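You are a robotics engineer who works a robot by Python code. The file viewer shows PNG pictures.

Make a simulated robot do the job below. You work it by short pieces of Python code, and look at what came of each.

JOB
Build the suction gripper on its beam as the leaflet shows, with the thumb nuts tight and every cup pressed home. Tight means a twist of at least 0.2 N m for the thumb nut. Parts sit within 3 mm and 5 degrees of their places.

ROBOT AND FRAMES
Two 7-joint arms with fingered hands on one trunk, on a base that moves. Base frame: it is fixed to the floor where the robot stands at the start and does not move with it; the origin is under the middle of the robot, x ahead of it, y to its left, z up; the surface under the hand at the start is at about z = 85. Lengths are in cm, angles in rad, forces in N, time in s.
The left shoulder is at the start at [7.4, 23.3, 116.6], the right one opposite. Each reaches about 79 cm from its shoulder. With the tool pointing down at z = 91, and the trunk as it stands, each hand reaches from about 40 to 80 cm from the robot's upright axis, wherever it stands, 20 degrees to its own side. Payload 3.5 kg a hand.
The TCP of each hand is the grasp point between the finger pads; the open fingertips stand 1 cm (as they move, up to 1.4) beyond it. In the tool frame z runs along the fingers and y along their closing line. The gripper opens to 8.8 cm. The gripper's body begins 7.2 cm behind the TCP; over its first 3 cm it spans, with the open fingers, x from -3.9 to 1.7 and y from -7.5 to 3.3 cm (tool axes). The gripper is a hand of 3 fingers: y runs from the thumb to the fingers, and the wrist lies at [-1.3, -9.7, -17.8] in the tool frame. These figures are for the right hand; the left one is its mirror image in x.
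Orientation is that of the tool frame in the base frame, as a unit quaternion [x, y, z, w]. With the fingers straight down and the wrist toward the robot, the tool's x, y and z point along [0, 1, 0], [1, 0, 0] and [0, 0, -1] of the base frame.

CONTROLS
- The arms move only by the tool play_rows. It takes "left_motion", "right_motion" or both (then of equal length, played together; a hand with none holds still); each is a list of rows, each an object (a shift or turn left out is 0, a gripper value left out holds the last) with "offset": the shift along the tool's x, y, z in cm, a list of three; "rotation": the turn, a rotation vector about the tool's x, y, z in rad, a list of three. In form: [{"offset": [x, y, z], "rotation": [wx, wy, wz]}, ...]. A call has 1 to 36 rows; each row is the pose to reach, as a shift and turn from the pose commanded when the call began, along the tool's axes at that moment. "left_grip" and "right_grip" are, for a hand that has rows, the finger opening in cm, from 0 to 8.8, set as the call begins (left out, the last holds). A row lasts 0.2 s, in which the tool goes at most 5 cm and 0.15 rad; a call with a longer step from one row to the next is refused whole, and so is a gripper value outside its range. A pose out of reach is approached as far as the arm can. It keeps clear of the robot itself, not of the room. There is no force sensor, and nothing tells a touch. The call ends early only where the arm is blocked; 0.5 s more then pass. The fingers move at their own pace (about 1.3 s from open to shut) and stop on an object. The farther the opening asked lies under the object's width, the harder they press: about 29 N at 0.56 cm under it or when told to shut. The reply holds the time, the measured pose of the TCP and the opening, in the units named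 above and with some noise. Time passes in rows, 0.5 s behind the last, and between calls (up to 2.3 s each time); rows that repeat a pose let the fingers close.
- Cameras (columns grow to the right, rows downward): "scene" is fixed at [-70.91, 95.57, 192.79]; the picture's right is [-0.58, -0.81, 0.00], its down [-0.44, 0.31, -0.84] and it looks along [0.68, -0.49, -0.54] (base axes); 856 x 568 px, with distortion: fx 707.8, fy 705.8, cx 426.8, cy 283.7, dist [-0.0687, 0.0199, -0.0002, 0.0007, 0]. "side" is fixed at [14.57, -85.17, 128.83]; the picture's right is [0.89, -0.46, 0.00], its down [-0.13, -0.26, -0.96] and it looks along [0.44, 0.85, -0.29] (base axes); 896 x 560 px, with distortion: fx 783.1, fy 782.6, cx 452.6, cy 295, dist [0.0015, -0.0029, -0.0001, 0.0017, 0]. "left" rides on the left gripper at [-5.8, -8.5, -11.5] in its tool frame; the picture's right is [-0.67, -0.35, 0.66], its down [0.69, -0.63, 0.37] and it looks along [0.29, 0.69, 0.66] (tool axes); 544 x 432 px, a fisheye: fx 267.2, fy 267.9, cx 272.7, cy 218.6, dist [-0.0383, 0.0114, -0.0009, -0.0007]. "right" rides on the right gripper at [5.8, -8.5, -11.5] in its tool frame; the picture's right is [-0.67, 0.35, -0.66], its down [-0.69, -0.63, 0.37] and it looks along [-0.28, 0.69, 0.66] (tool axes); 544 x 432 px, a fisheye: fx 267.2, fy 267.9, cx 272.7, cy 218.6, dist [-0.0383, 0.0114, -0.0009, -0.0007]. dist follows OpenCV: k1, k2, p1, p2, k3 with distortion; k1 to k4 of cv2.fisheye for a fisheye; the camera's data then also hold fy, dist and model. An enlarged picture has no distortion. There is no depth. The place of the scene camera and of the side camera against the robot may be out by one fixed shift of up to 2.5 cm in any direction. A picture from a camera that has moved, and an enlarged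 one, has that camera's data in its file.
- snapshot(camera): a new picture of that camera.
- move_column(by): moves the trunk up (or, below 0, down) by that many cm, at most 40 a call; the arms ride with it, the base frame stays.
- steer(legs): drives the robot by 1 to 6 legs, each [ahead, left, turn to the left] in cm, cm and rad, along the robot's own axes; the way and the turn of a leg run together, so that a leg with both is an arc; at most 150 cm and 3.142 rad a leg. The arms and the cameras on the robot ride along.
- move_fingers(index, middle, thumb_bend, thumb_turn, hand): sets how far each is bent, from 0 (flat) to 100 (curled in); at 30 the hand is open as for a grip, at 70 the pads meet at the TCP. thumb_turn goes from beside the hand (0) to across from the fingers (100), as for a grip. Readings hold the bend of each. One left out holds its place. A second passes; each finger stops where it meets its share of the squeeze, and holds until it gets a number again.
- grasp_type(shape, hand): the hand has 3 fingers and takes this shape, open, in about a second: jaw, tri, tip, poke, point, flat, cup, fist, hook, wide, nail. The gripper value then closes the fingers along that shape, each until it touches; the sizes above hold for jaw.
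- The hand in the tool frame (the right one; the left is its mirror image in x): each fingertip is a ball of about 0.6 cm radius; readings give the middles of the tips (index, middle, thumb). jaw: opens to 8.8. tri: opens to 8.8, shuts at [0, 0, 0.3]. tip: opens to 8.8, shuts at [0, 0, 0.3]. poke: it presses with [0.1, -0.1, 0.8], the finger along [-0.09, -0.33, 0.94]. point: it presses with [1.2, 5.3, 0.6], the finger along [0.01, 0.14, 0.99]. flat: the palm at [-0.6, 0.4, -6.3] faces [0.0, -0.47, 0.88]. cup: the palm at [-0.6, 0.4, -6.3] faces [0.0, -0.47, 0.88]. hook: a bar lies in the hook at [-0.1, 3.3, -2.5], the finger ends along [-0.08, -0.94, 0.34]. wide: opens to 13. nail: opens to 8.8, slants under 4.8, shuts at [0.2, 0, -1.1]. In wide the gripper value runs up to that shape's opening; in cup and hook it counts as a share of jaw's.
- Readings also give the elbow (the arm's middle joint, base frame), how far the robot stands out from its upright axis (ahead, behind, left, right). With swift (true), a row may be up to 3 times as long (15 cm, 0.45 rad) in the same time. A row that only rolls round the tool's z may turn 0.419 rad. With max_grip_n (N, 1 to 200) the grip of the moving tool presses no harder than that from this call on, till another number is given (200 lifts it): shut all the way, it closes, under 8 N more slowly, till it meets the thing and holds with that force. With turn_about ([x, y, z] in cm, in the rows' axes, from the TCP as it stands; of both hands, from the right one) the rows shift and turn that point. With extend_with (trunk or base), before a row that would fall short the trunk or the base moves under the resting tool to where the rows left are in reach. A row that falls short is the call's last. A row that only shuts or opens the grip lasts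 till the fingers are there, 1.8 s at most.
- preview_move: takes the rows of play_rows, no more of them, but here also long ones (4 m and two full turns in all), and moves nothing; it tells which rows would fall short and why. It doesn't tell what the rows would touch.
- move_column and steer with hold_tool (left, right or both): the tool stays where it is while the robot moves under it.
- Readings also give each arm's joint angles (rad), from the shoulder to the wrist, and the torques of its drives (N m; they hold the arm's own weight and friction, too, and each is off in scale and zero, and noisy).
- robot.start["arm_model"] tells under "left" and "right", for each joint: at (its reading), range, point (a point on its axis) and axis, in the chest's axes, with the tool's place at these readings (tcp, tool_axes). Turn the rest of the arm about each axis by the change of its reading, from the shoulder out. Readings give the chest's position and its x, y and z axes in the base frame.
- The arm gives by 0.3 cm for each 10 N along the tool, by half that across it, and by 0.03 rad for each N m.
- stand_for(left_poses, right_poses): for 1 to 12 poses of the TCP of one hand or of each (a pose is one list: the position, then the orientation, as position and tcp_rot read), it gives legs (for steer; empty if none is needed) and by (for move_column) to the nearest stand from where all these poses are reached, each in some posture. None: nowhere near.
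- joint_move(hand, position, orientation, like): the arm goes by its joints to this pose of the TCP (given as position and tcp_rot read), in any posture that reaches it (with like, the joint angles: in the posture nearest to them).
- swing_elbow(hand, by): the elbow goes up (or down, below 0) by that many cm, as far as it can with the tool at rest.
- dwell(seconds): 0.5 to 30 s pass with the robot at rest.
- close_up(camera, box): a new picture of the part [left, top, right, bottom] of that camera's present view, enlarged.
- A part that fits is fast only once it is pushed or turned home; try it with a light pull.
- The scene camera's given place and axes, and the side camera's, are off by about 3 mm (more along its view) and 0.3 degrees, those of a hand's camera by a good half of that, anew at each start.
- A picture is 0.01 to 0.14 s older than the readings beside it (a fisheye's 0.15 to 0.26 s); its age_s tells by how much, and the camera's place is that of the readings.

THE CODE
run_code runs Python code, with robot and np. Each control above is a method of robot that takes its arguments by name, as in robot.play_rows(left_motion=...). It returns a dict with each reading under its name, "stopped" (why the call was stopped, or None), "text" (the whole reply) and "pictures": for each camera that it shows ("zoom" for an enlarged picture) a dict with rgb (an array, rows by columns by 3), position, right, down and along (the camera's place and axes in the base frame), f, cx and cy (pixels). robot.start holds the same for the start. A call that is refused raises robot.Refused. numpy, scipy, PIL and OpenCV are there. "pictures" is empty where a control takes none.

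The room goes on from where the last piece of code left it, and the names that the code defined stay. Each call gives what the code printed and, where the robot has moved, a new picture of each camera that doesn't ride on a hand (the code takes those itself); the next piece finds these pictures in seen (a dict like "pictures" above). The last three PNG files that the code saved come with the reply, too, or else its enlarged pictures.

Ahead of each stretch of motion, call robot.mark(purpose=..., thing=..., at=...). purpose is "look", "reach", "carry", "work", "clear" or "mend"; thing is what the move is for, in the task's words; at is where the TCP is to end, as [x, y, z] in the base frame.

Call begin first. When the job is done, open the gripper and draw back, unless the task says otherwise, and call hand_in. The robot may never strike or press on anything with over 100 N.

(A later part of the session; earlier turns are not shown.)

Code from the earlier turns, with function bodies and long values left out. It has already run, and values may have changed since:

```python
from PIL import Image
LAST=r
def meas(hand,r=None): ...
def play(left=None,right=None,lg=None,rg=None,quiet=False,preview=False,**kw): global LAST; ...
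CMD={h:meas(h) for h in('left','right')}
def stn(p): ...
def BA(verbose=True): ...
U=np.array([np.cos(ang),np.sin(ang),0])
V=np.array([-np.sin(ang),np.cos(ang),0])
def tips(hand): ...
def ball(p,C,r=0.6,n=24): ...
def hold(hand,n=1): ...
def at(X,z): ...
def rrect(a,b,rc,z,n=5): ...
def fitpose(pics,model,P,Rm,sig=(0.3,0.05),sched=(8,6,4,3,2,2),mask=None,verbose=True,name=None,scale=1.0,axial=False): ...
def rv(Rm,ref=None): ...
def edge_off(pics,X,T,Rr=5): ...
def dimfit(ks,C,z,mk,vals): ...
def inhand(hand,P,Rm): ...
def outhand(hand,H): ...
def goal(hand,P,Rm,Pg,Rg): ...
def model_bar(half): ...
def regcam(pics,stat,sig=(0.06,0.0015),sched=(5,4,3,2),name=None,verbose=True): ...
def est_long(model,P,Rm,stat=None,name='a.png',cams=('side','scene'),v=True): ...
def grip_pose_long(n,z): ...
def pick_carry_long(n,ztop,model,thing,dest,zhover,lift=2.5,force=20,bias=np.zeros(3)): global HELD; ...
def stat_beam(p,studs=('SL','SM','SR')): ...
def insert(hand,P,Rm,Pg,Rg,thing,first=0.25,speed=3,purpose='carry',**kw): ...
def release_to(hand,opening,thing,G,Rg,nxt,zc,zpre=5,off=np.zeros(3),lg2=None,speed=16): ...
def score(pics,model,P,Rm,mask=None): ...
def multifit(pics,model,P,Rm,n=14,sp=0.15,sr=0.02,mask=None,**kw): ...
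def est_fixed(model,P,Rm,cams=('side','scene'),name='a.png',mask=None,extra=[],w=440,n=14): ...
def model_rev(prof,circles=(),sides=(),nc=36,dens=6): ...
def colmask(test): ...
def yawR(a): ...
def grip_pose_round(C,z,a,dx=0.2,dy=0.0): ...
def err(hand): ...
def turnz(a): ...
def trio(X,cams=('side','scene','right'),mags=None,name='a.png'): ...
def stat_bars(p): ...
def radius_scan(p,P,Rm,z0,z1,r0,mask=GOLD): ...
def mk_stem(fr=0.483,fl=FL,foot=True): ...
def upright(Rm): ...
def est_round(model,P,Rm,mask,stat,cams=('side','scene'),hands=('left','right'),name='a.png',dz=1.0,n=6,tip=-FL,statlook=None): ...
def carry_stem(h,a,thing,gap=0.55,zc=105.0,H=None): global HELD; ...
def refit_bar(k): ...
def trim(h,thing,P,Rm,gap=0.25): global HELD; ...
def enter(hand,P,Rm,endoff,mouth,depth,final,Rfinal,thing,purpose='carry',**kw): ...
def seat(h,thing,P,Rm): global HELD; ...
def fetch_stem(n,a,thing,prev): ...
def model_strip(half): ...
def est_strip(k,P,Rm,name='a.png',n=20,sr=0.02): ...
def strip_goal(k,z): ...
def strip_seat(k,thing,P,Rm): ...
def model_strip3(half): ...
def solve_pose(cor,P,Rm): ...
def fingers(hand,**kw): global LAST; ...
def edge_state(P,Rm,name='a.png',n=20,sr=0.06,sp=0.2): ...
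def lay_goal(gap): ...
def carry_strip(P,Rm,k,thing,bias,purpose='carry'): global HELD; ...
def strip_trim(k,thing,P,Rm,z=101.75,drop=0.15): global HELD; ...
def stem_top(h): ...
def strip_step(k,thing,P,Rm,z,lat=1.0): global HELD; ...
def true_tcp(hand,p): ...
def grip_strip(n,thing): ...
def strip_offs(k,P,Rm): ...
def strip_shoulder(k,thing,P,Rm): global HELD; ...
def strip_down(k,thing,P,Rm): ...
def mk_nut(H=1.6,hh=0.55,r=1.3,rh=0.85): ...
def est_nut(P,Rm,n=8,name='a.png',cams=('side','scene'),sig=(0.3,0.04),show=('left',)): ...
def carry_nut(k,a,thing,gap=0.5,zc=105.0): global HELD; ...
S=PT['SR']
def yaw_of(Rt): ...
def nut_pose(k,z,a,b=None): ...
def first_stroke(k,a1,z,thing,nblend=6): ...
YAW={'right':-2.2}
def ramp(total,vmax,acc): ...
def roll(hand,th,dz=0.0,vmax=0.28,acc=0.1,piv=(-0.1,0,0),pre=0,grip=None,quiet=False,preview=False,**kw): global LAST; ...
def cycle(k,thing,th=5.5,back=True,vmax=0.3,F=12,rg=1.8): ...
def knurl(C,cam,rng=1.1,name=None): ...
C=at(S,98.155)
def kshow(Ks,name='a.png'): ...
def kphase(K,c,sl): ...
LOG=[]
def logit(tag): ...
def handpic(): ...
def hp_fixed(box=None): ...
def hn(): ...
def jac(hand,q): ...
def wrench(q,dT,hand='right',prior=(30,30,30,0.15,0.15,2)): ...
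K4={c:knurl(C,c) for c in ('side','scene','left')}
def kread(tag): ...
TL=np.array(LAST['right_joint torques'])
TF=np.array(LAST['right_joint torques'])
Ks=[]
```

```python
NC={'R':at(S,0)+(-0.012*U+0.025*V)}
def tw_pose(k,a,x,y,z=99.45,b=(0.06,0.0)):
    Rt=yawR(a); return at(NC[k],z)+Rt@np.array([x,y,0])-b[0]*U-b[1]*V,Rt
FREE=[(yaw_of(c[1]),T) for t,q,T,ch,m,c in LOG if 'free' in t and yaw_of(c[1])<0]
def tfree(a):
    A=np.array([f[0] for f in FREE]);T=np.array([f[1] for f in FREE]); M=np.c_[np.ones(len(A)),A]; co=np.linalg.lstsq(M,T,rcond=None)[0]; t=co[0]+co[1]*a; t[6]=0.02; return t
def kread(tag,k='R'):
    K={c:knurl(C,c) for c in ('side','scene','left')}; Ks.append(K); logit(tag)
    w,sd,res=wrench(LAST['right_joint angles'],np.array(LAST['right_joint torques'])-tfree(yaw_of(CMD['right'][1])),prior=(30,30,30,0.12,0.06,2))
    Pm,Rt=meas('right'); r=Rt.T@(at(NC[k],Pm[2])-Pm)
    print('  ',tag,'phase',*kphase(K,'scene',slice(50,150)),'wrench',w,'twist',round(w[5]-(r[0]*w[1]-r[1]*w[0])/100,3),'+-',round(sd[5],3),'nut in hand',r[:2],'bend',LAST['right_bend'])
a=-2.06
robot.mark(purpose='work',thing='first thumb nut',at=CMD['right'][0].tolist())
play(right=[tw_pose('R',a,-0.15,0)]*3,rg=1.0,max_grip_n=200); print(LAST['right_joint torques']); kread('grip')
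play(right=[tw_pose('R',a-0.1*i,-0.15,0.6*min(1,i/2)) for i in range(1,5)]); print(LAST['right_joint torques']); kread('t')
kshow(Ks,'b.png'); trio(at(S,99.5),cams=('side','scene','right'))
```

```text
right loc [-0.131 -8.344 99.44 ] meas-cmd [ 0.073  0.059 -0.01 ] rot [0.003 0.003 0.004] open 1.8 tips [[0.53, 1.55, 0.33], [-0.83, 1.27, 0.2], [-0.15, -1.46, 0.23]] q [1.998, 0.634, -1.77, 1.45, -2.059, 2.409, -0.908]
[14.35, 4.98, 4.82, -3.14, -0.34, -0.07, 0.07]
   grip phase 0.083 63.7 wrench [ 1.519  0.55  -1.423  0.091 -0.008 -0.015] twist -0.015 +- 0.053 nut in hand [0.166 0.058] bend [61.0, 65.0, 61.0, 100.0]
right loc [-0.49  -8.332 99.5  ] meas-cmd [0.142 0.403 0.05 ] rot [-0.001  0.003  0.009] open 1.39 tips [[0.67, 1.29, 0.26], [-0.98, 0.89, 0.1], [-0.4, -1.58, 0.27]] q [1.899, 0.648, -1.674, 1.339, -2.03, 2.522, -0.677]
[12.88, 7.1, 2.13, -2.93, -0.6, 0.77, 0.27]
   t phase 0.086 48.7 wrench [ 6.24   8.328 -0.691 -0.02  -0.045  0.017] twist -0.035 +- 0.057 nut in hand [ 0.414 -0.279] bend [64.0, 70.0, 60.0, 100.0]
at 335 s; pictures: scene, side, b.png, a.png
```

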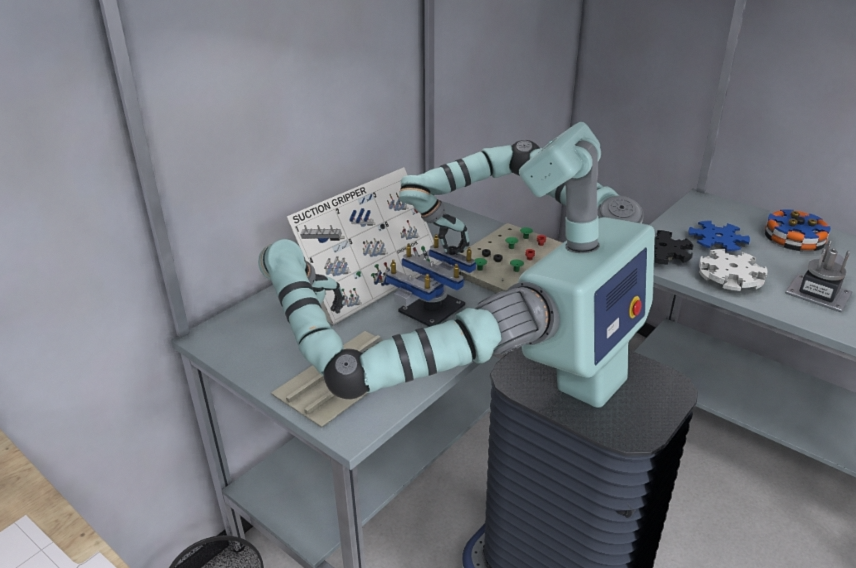

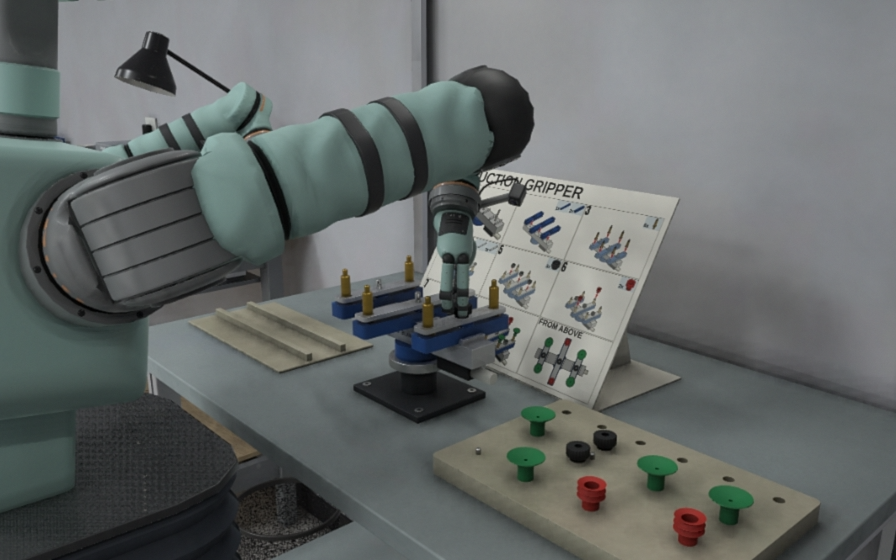

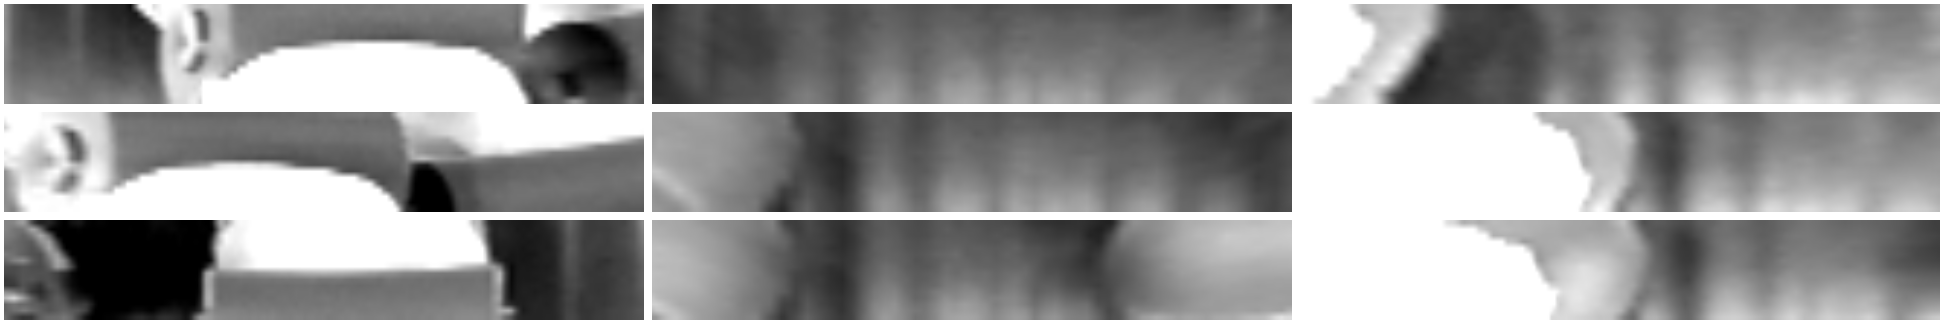

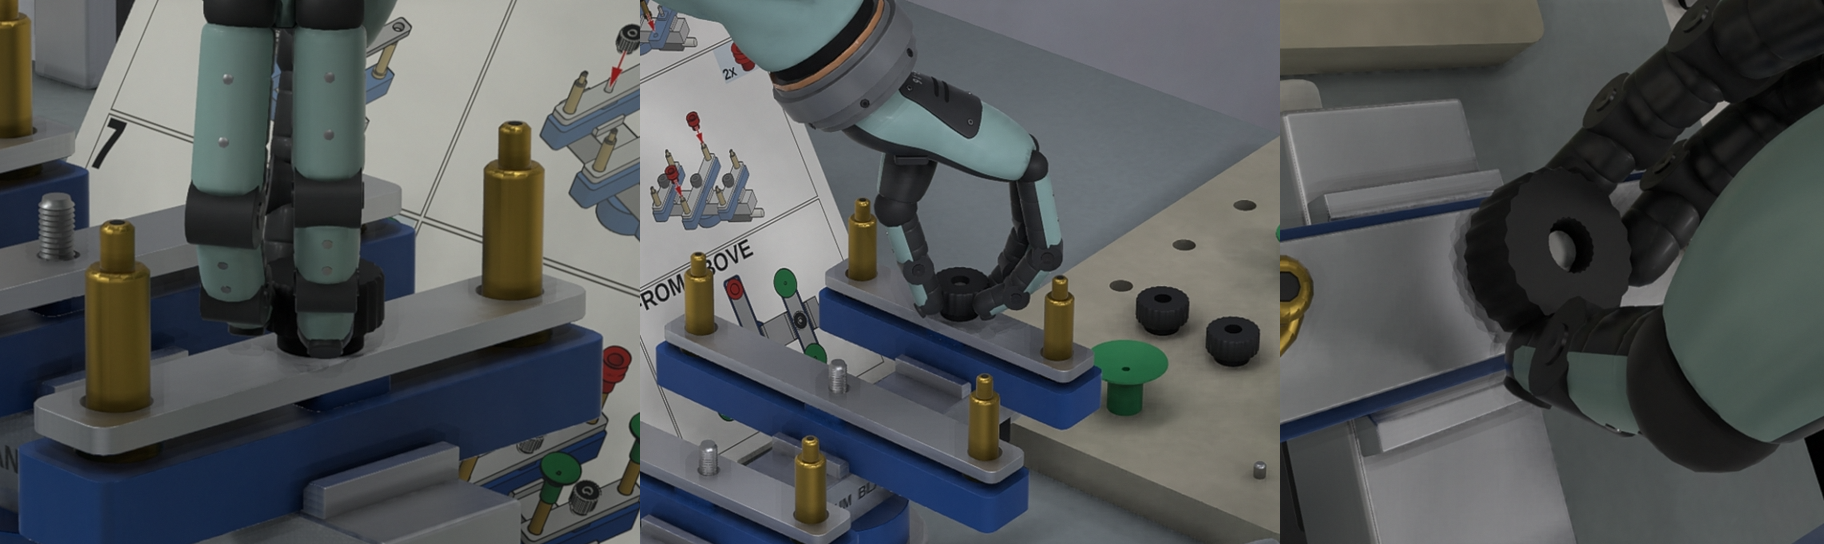

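```python
a=-2.06
robot.mark(purpose='work',thing='first thumb nut',at=CMD['right'][0].tolist())
play(right=[tw_pose('R',-2.46,0,0.2),tw_pose('R',-2.46,0.1,0)]+[tw_pose('R',-2.46+0.1*i,0.1,0) for i in range(1,5)],rg=3.4); logit('free'); FREE.append((a,np.array(LAST['right_joint torques'])))
Ks=[]
play(right=[tw_pose('R',a,0.1,0)],rg=1.0,max_grip_n=200); print(LAST['right_joint torques']); kread('grip')
play(right=[tw_pose('R',a,0.05,-0.45),tw_pose('R',a-0.08,-0.05,-0.9),tw_pose('R',a-0.2,-0.15,-0.9),tw_pose('R',a-0.32,-0.25,-0.9)]); print(LAST['right_joint torques']); kread('t')
kshow(Ks,'b.png'); trio(at(S,99.5),cams=('side','scene','right'))
```

```text
right loc [ 0.088 -8.495 99.56 ] meas-cmd [0.071 0.025 0.11 ] rot [0.001 0.004 0.006] open 3.33 tips [[0.52, 2.3, 0.34], [-0.95, 2.26, 0.29], [0.02, -2.42, 0.36]] q [1.983, 0.63, -1.765, 1.435, -2.077, 2.416, -0.923]
right loc [ 0.122 -8.484 99.51 ] meas-cmd [0.105 0.037 0.06 ] rot [0.001 0.004 0.   ] open 1.83 tips [[0.56, 1.47, 0.29], [-0.93, 1.48, 0.23], [0.02, -1.51, 0.27]] q [1.983, 0.63, -1.765, 1.433, -2.077, 2.416, -0.92]
[13.54, 4.67, 4.55, -2.79, 0.19, 0.45, -0.03]
   grip phase 0.093 48.8 wrench [-0.971  2.436 -0.873  0.086 -0.036 -0.034] twist -0.032 +- 0.053 nut in hand [-0.122  0.054] bend [62.0, 62.0, 61.0, 100.0]
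right loc [ 0.495 -8.282 99.4  ] meas-cmd [ 0.088 -0.611 -0.05 ] rot [0.    0.004 0.006] open 1.72 tips [[0.83, 1.7, 0.35], [-0.91, 1.76, 0.37], [-0.35, -1.17, 0.11]] q [1.927, 0.602, -1.712, 1.286, -2.053, 2.527, -0.78]
[16.33, 0.7, 7.88, -3.07, 0.8, -0.32, -0.25]
   t phase 0.093 44.1 wrench [ -5.895 -10.299  -0.707   0.005  -0.042   0.046] twist -0.006 +- 0.056 nut in hand [-0.215  0.497] bend [59.0, 59.0, 63.0, 100.0]
at 339 s; pictures: scene, side, b.png, a.png
```

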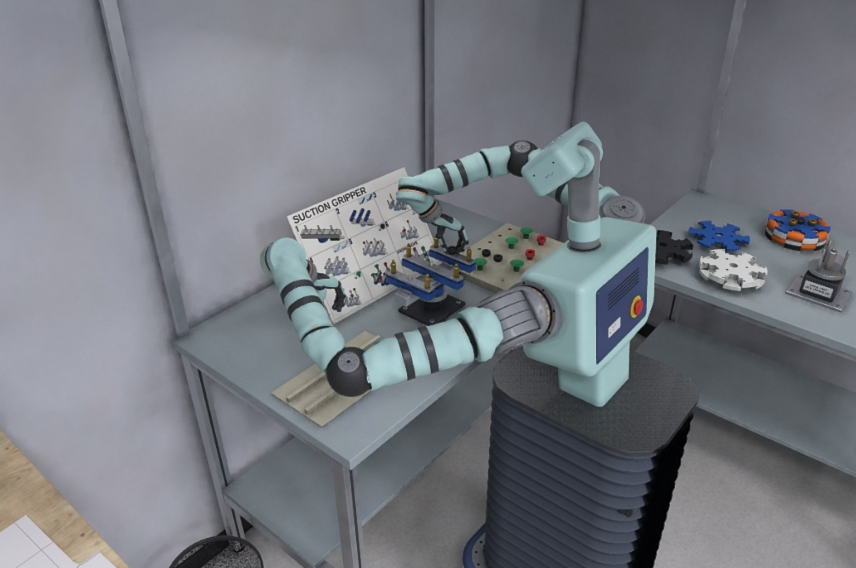

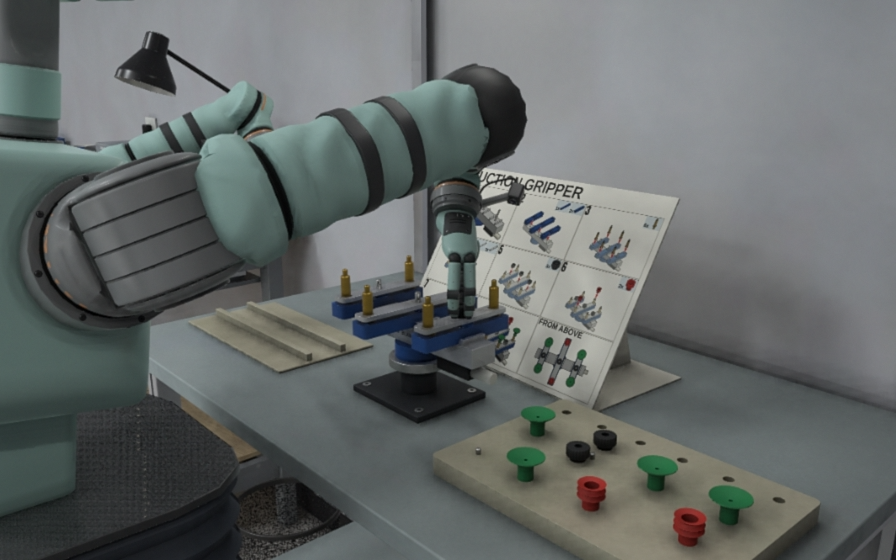

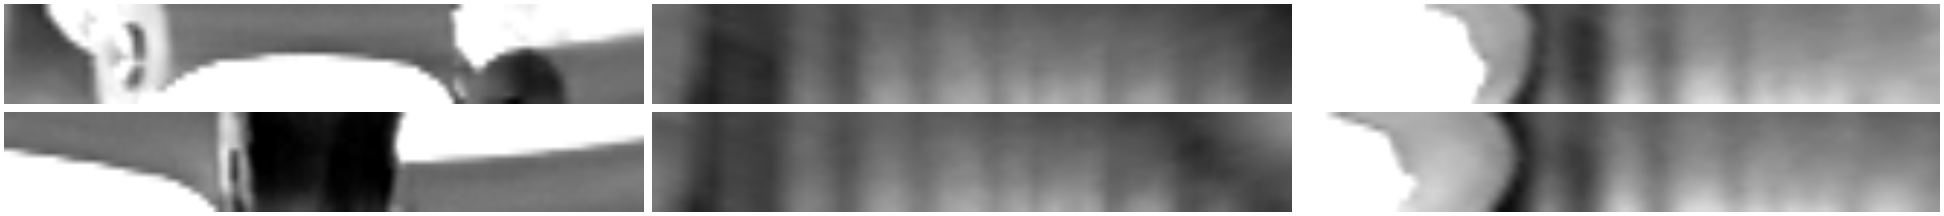

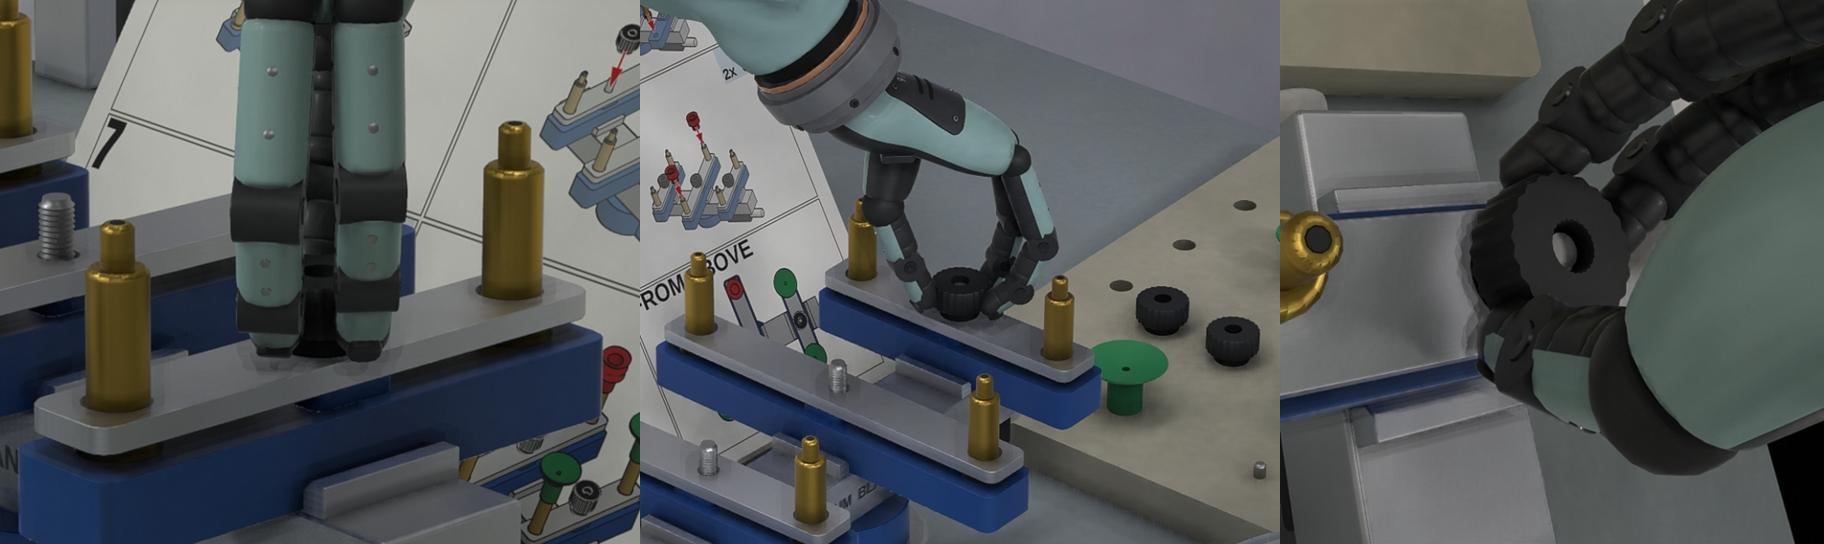

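```python
for t,q,T,ch,m,c in LOG[5:]:
    a_=yaw_of(c[1]); w,sd,res=wrench(q,T-tfree(a_),prior=(30,30,30,0.12,0.06,2)); r_=m[1].T@(at(NC['R'],m[0][2])-m[0])
    print(t,round(a_,2),w,'twist',round(w[5]-(r_[0]*w[1]-r_[1]*w[0])/100,3),r_[:2],'res',res)
H0=hn(); Image.fromarray(H0).save('b.png')
```

```text
R free -1.96 [-0.059 -0.048  0.672  0.008  0.02  -0.026] twist -0.026 [-0.166 -0.025] res [-0.077  0.12   0.194  0.266 -0.025 -0.004  0.006]
t1 -2.14 [-2.48   2.378 -1.487  0.085 -0.009  0.061] twist 0.068 [-0.259 -0.018] res [-0.225  0.555  0.368  0.237  0.022 -0.039  0.004]
t2 -2.32 [-1.854  1.007 -1.737  0.076 -0.013  0.108] twist 0.111 [-0.277 -0.006] res [-0.308  0.544  0.46   0.221  0.015 -0.032  0.003]
t3 -2.5 [-2.782  0.197 -1.089  0.034 -0.078  0.263] twist 0.263 [-0.422  0.029] res [-0.443  0.651  0.284 -0.307  0.079 -0.025 -0.011]
t4 -2.68 [-11.994  -3.804   0.381   0.023  -0.051  -0.   ] twist -0.01 [-0.789 -0.171] res [-0.211  0.569  0.121 -0.044  0.083 -0.053 -0.003]
t5 -2.86 [-16.01   -4.312   0.587  -0.045  -0.03    0.108] twist 0.081 [-0.84  -0.054] res [-0.129  0.097 -0.024 -0.24   0.031  0.005 -0.007]
R free -2.86 [-0.104 -0.04   0.168  0.013  0.005  0.038] twist 0.038 [-0.159  0.115] res [ 0.011  0.018  0.027  0.068 -0.003 -0.005  0.002]
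free -2.06 [-0.179 -0.491 -0.318 -0.012 -0.008  0.006] twist 0.006 [-0.116 -0.01 ] res [ 0.102 -0.103 -0.177 -0.13   0.016 -0.    -0.002]
grip -2.06 [ 1.409  0.286 -1.191  0.092 -0.    -0.013] twist -0.013 [0.166 0.058] res [-0.072  0.566  0.232  0.318  0.033 -0.057  0.007]
t -2.46 [ 6.121  8.214 -0.557 -0.015 -0.041  0.019] twist -0.032 [ 0.414 -0.279] res [-0.126  0.13  -0.056 -0.324  0.039  0.003 -0.009]
free -2.06 [ 0.226  0.651 -0.551 -0.002 -0.018 -0.014] twist -0.014 [-0.098  0.027] res [-0.045 -0.033 -0.046 -0.207  0.012  0.009 -0.005]
grip -2.06 [-0.971  2.436 -0.873  0.086 -0.036 -0.034] twist -0.032 [-0.122  0.054] res [-0.238  0.511  0.228 -0.09   0.049 -0.031 -0.004]
t -2.38 [ -5.895 -10.299  -0.707   0.005  -0.042   0.046] twist -0.006 [-0.215  0.497] res [-0.131  0.169 -0.029 -0.301  0.043 -0.002 -0.008]
at 339 s; pictures: b.png
```

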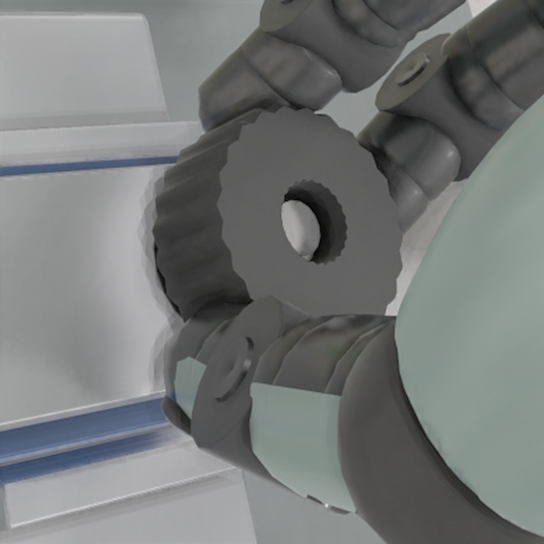

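```python
robot.mark(purpose='work',thing='first thumb nut',at=CMD['right'][0].tolist())
a=-2.38
play(right=[tw_pose('R',a,-0.25,-0.9)],rg=0); print(LAST['right_joint torques']); kread('shut')
play(right=[tw_pose('R',a-0.1,-0.25,-0.9),tw_pose('R',a-0.2,-0.25,-0.9)]); print(LAST['right_joint torques']); kread('t')
H1=hn(); Image.fromarray(np.hstack([H0,H1])).save('b.png'); trio(at(S,99.5),cams=('side','scene','right'))
```

```text
right loc [ 0.474 -8.287 99.39 ] meas-cmd [ 0.066 -0.616 -0.06 ] rot [-0.002  0.004  0.008] open 1.72 tips [[0.74, 1.69, 0.43], [-0.91, 1.76, 0.37], [-0.18, -1.12, 0.1]] q [1.927, 0.602, -1.712, 1.286, -2.053, 2.527, -0.78]
[16.78, 0.87, 7.83, -2.61, 0.98, -0.31, -0.24]
   shut phase 0.083 40.1 wrench [ -6.54  -10.007  -1.032   0.063  -0.031   0.053] twist 0.001 +- 0.056 nut in hand [-0.204  0.478] bend [59.0, 59.0, 63.0, 100.0]
right loc [ 0.527 -8.477 99.41 ] meas-cmd [-0.03  -0.694 -0.04 ] rot [-0.     0.003  0.01 ] open 1.77 tips [[0.69, 1.64, 0.27], [-0.96, 1.89, 0.3], [-0.33, -1.06, 0.06]] q [1.888, 0.611, -1.67, 1.227, -2.019, 2.557, -0.649]
[17.88, 1.13, 8.85, -3.47, 1.0, -0.58, -0.19]
   t phase -0.001 43.7 wrench [ -8.384 -13.621  -1.976   0.043  -0.086   0.274] twist 0.196 +- 0.059 nut in hand [-0.294  0.451] bend [60.0, 58.0, 63.0, 100.0]
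at 340 s; pictures: scene, side, b.png, a.png
```

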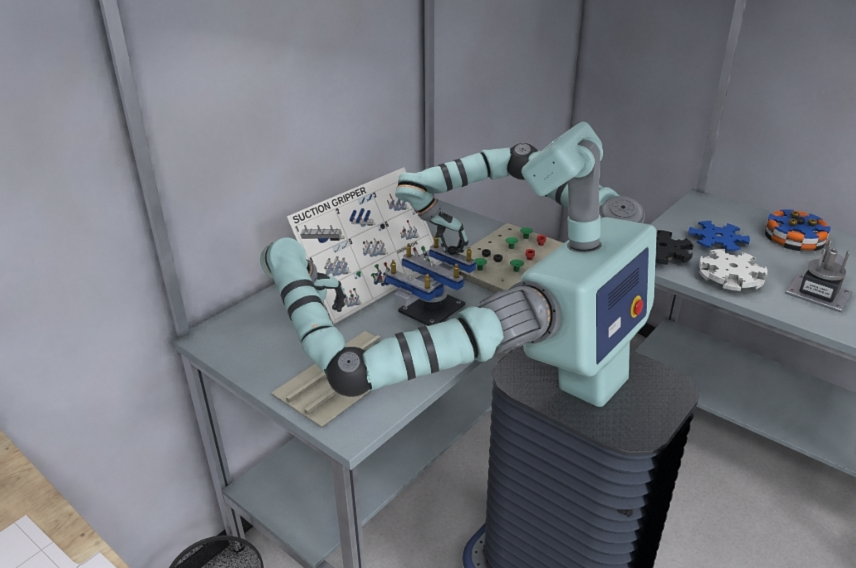

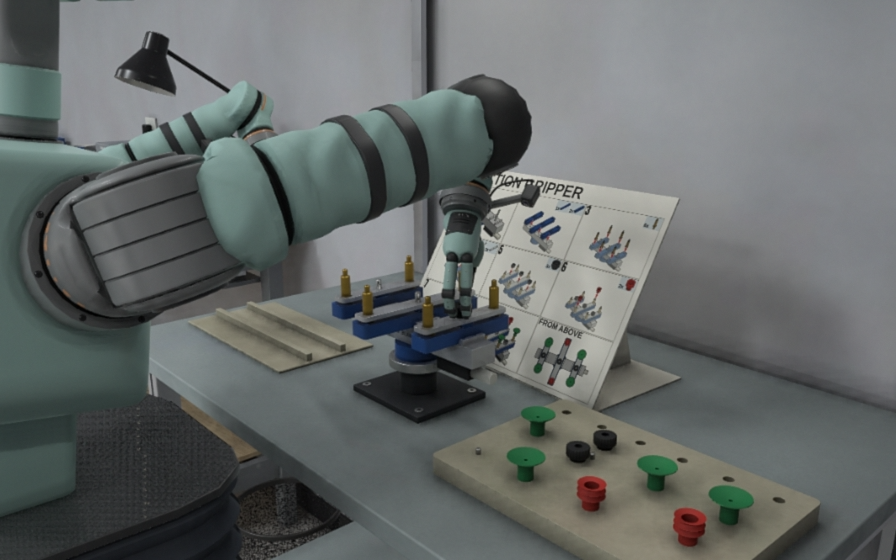

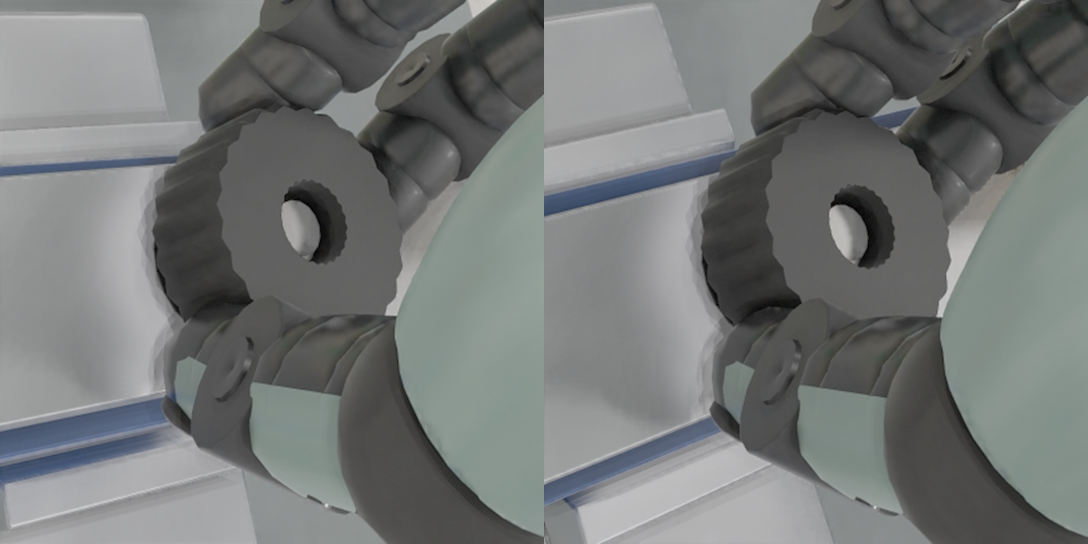

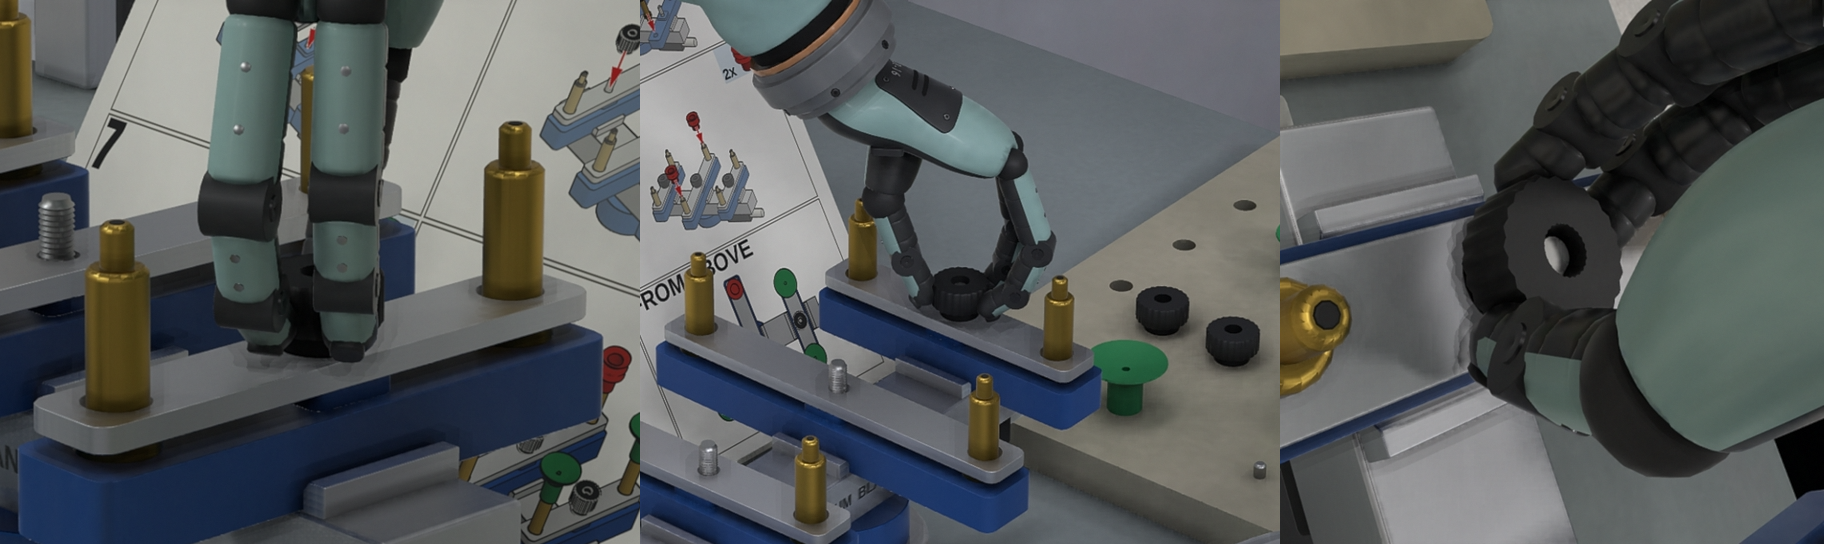

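```python
robot.mark(purpose='work',thing='first thumb nut',at=CMD['right'][0].tolist())
a=-2.58
play(right=[tw_pose('R',a-0.1,-0.32,-0.95),tw_pose('R',a-0.2,-0.4,-1.0)]); print(LAST['right_joint torques']); kread('t')
print(kphase(Ks[-1],'scene',slice(30,120)),kphase(Ks[-2],'scene',slice(30,120)))
H2=hn(); Image.fromarray(np.hstack([H1,H2])).save('b.png'); kshow(Ks,'c.png'); trio(at(S,99.5),cams=('side','scene','right'))
```

```text
right loc [ 0.676 -8.578 99.45 ] meas-cmd [-0.047 -0.833  0.   ] rot [-0.003  0.008  0.008] open 1.84 tips [[0.71, 1.8, 0.33], [-1.16, 2.08, 0.36], [-0.58, -0.92, 0.01]] q [1.84, 0.623, -1.611, 1.173, -1.986, 2.574, -0.497]
[17.97, -0.65, 8.81, -2.06, 1.71, -0.09, -0.28]
   t phase 0.109 37.4 wrench [-13.823 -10.31   -0.95    0.014  -0.04    0.286] twist 0.167 +- 0.061 nut in hand [-0.346  0.603] bend [59.0, 57.0, 63.0, 100.0]
(np.float64(0.111), np.float64(46.6)) (np.float64(-0.0), np.float64(52.9))
at 341 s; pictures: scene, side, b.png, c.png, a.png
```

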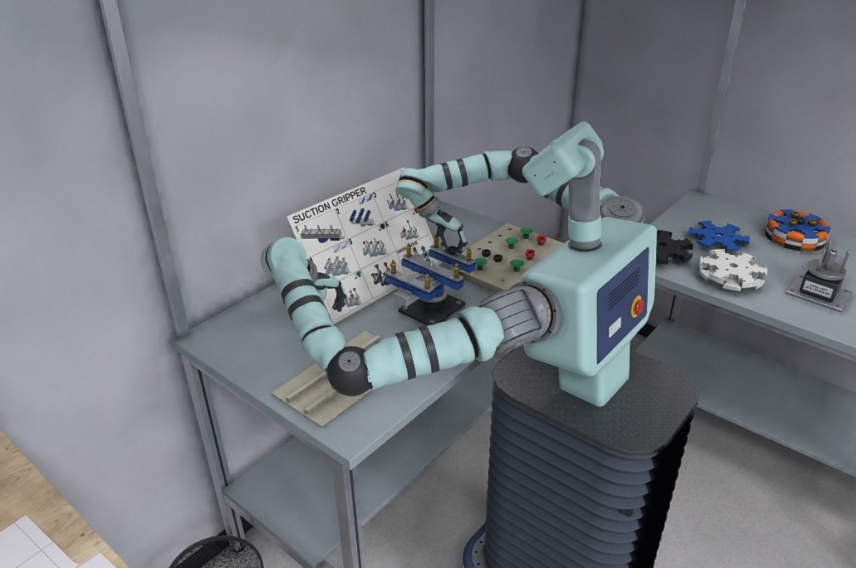

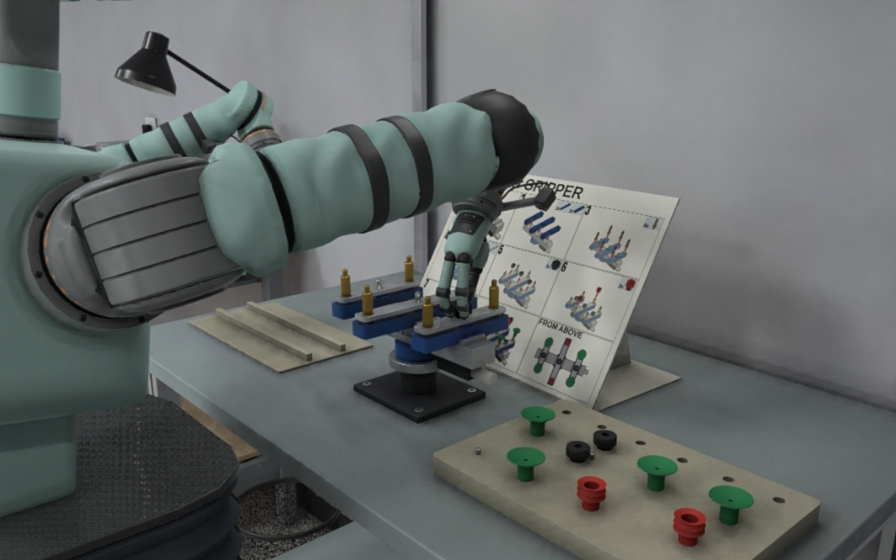

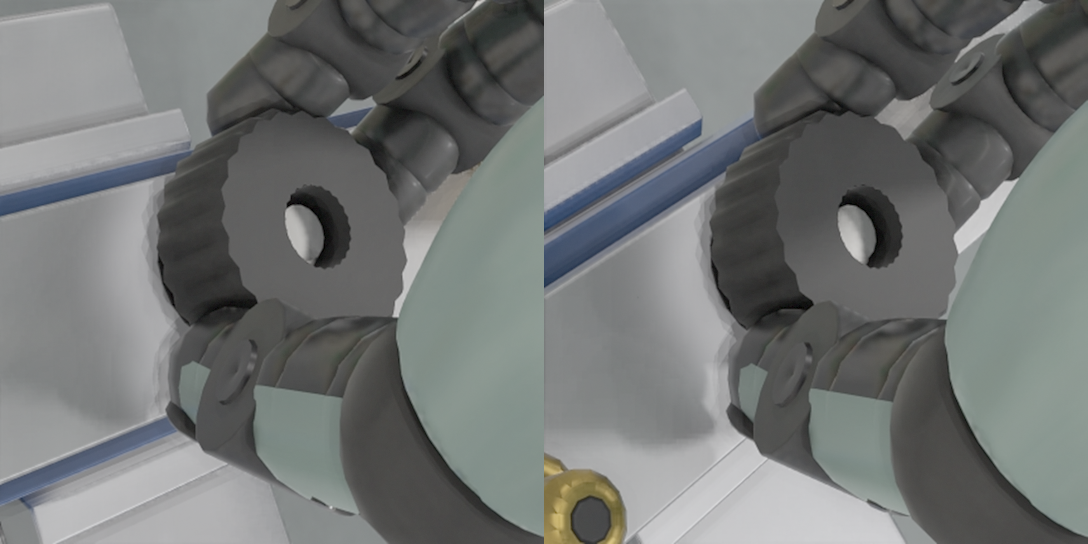

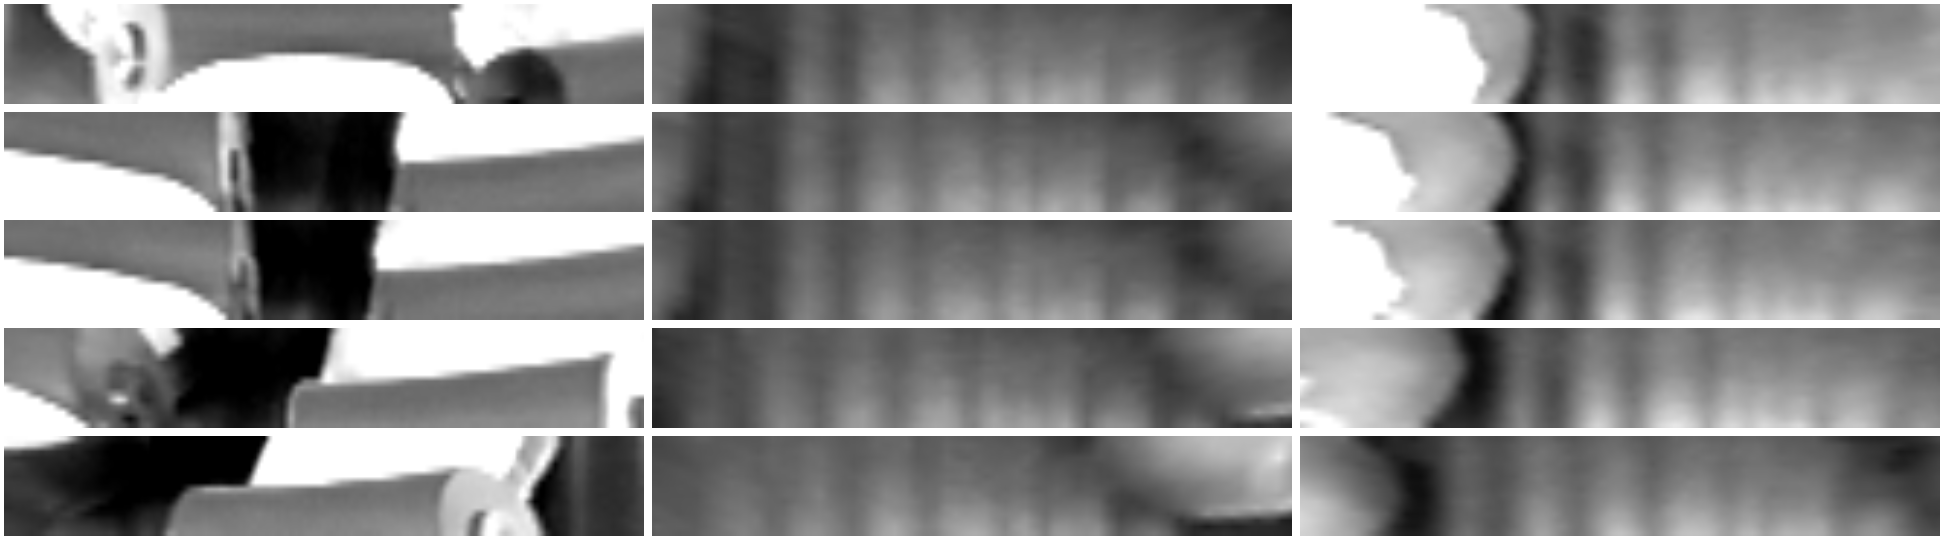

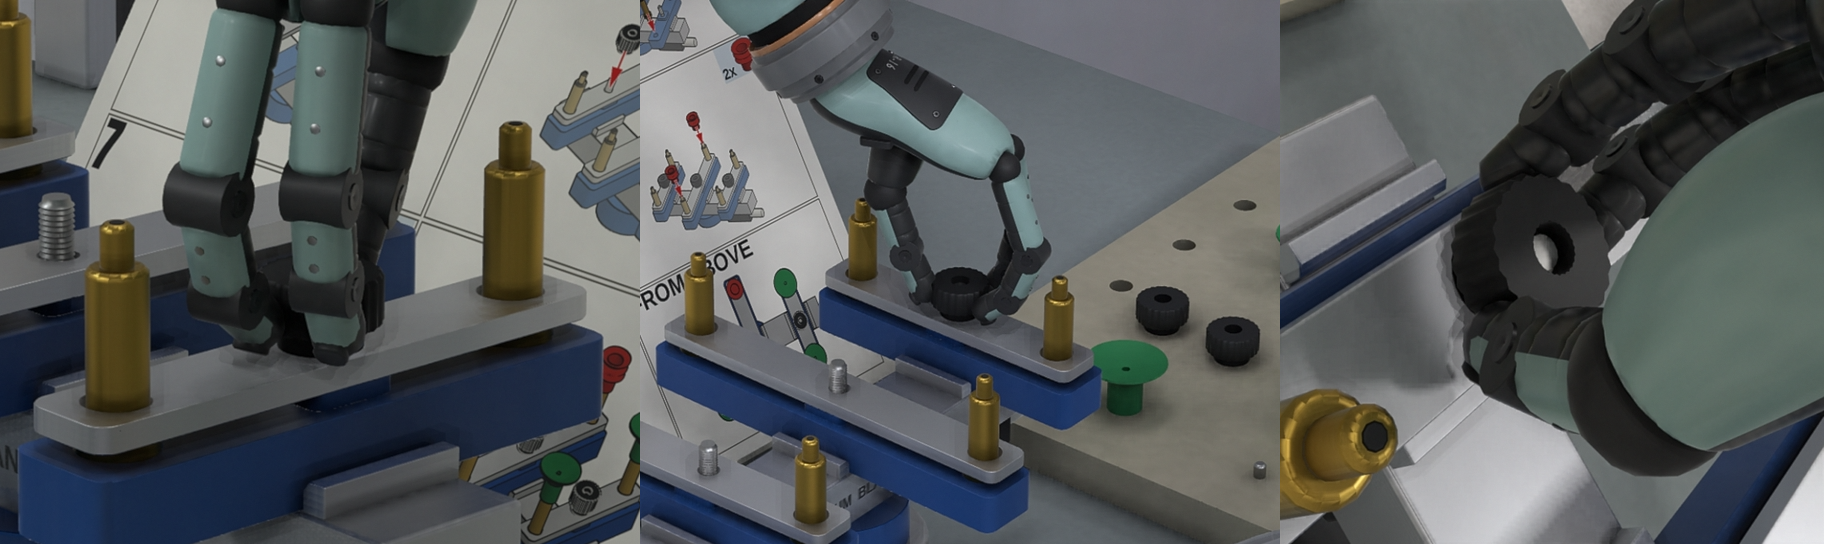

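```python
def unw(a): return a if a<0.9 else a-2*np.pi
FREE=[(unw(yaw_of(c[1])),T) for t,q,T,ch,m,c in LOG if 'free' in t]+[(unw(yaw_of(LOG[i][5][1])),LOG[i][2]) for i in (0,1,2)]
def tfree(a):
    a=unw(a); A=np.array([f[0] for f in FREE]);T=np.array([f[1] for f in FREE]); B=lambda A:np.c_[np.ones(len(A)),np.cos(A),np.sin(A)]
    co=np.linalg.lstsq(B(A),T,rcond=None)[0]; t=(B(np.array([a]))@co)[0]; t[6]=0.02; return t
for a_,T in FREE: print(round(a_,2),T-tfree(a_))
robot.mark(purpose='work',thing='first thumb nut',at=CMD['right'][0].tolist())
a=-2.78
play(right=[tw_pose('R',a-0.1,-0.4,-1.0),tw_pose('R',a-0.2,-0.4,-1.0)]); print(LAST['right_joint torques']); kread('t')
print(kphase(Ks[-1],'scene',slice(10,90)),kphase(Ks[-2],'scene',slice(10,90)))
H3=hn(); Image.fromarray(np.hstack([H2,H3])).save('b.png'); kshow(Ks[-4:],'c.png'); trio(at(S,99.5),cams=('side','scene','right'))
```

```text
-4.96 [-0.235 -0.442 -0.34   0.373  0.184  0.223  0.01 ]
-1.96 [-0.204  0.059  0.151  0.164 -0.086 -0.129 -0.01 ]
-2.86 [-0.218 -0.274  0.058  0.486  0.162  0.213  0.03 ]
-2.06 [ 0.306 -0.128  0.069 -0.199  0.021 -0.047 -0.01 ]
-2.06 [ 0.076  0.322 -0.091 -0.289 -0.059  0.023 -0.01 ]
-3.19 [ 0.03   0.076 -0.227  0.075  0.072  0.076  0.   ]
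-3.39 [-0.132 -0.323 -0.187 -0.076 -0.029 -0.044 -0.08 ]
-4.31 [ 0.377  0.71   0.567 -0.533 -0.264 -0.315 -0.09 ]
right loc [ 0.683 -8.746 99.52 ] meas-cmd [-0.168 -0.828  0.07 ] rot [-0.002  0.009  0.01 ] open 1.86 tips [[0.71, 1.8, 0.33], [-1.05, 2.11, 0.38], [-0.82, -0.89, -0.14]] q [1.778, 0.649, -1.52, 1.15, -1.958, 2.559, -0.304]
[18.6, -0.87, 9.87, -2.49, 1.78, -0.38, -0.33]
   t phase 0.108 34.5 wrench [-17.639  -9.575  -1.908  -0.064  -0.068   0.379] twist 0.23 +- 0.063 nut in hand [-0.387  0.638] bend [59.0, 57.0, 63.0, 100.0]
(np.float64(0.105), np.float64(31.5)) (np.float64(0.107), np.float64(30.5))
at 342 s; pictures: scene, side, b.png, c.png, a.png
```

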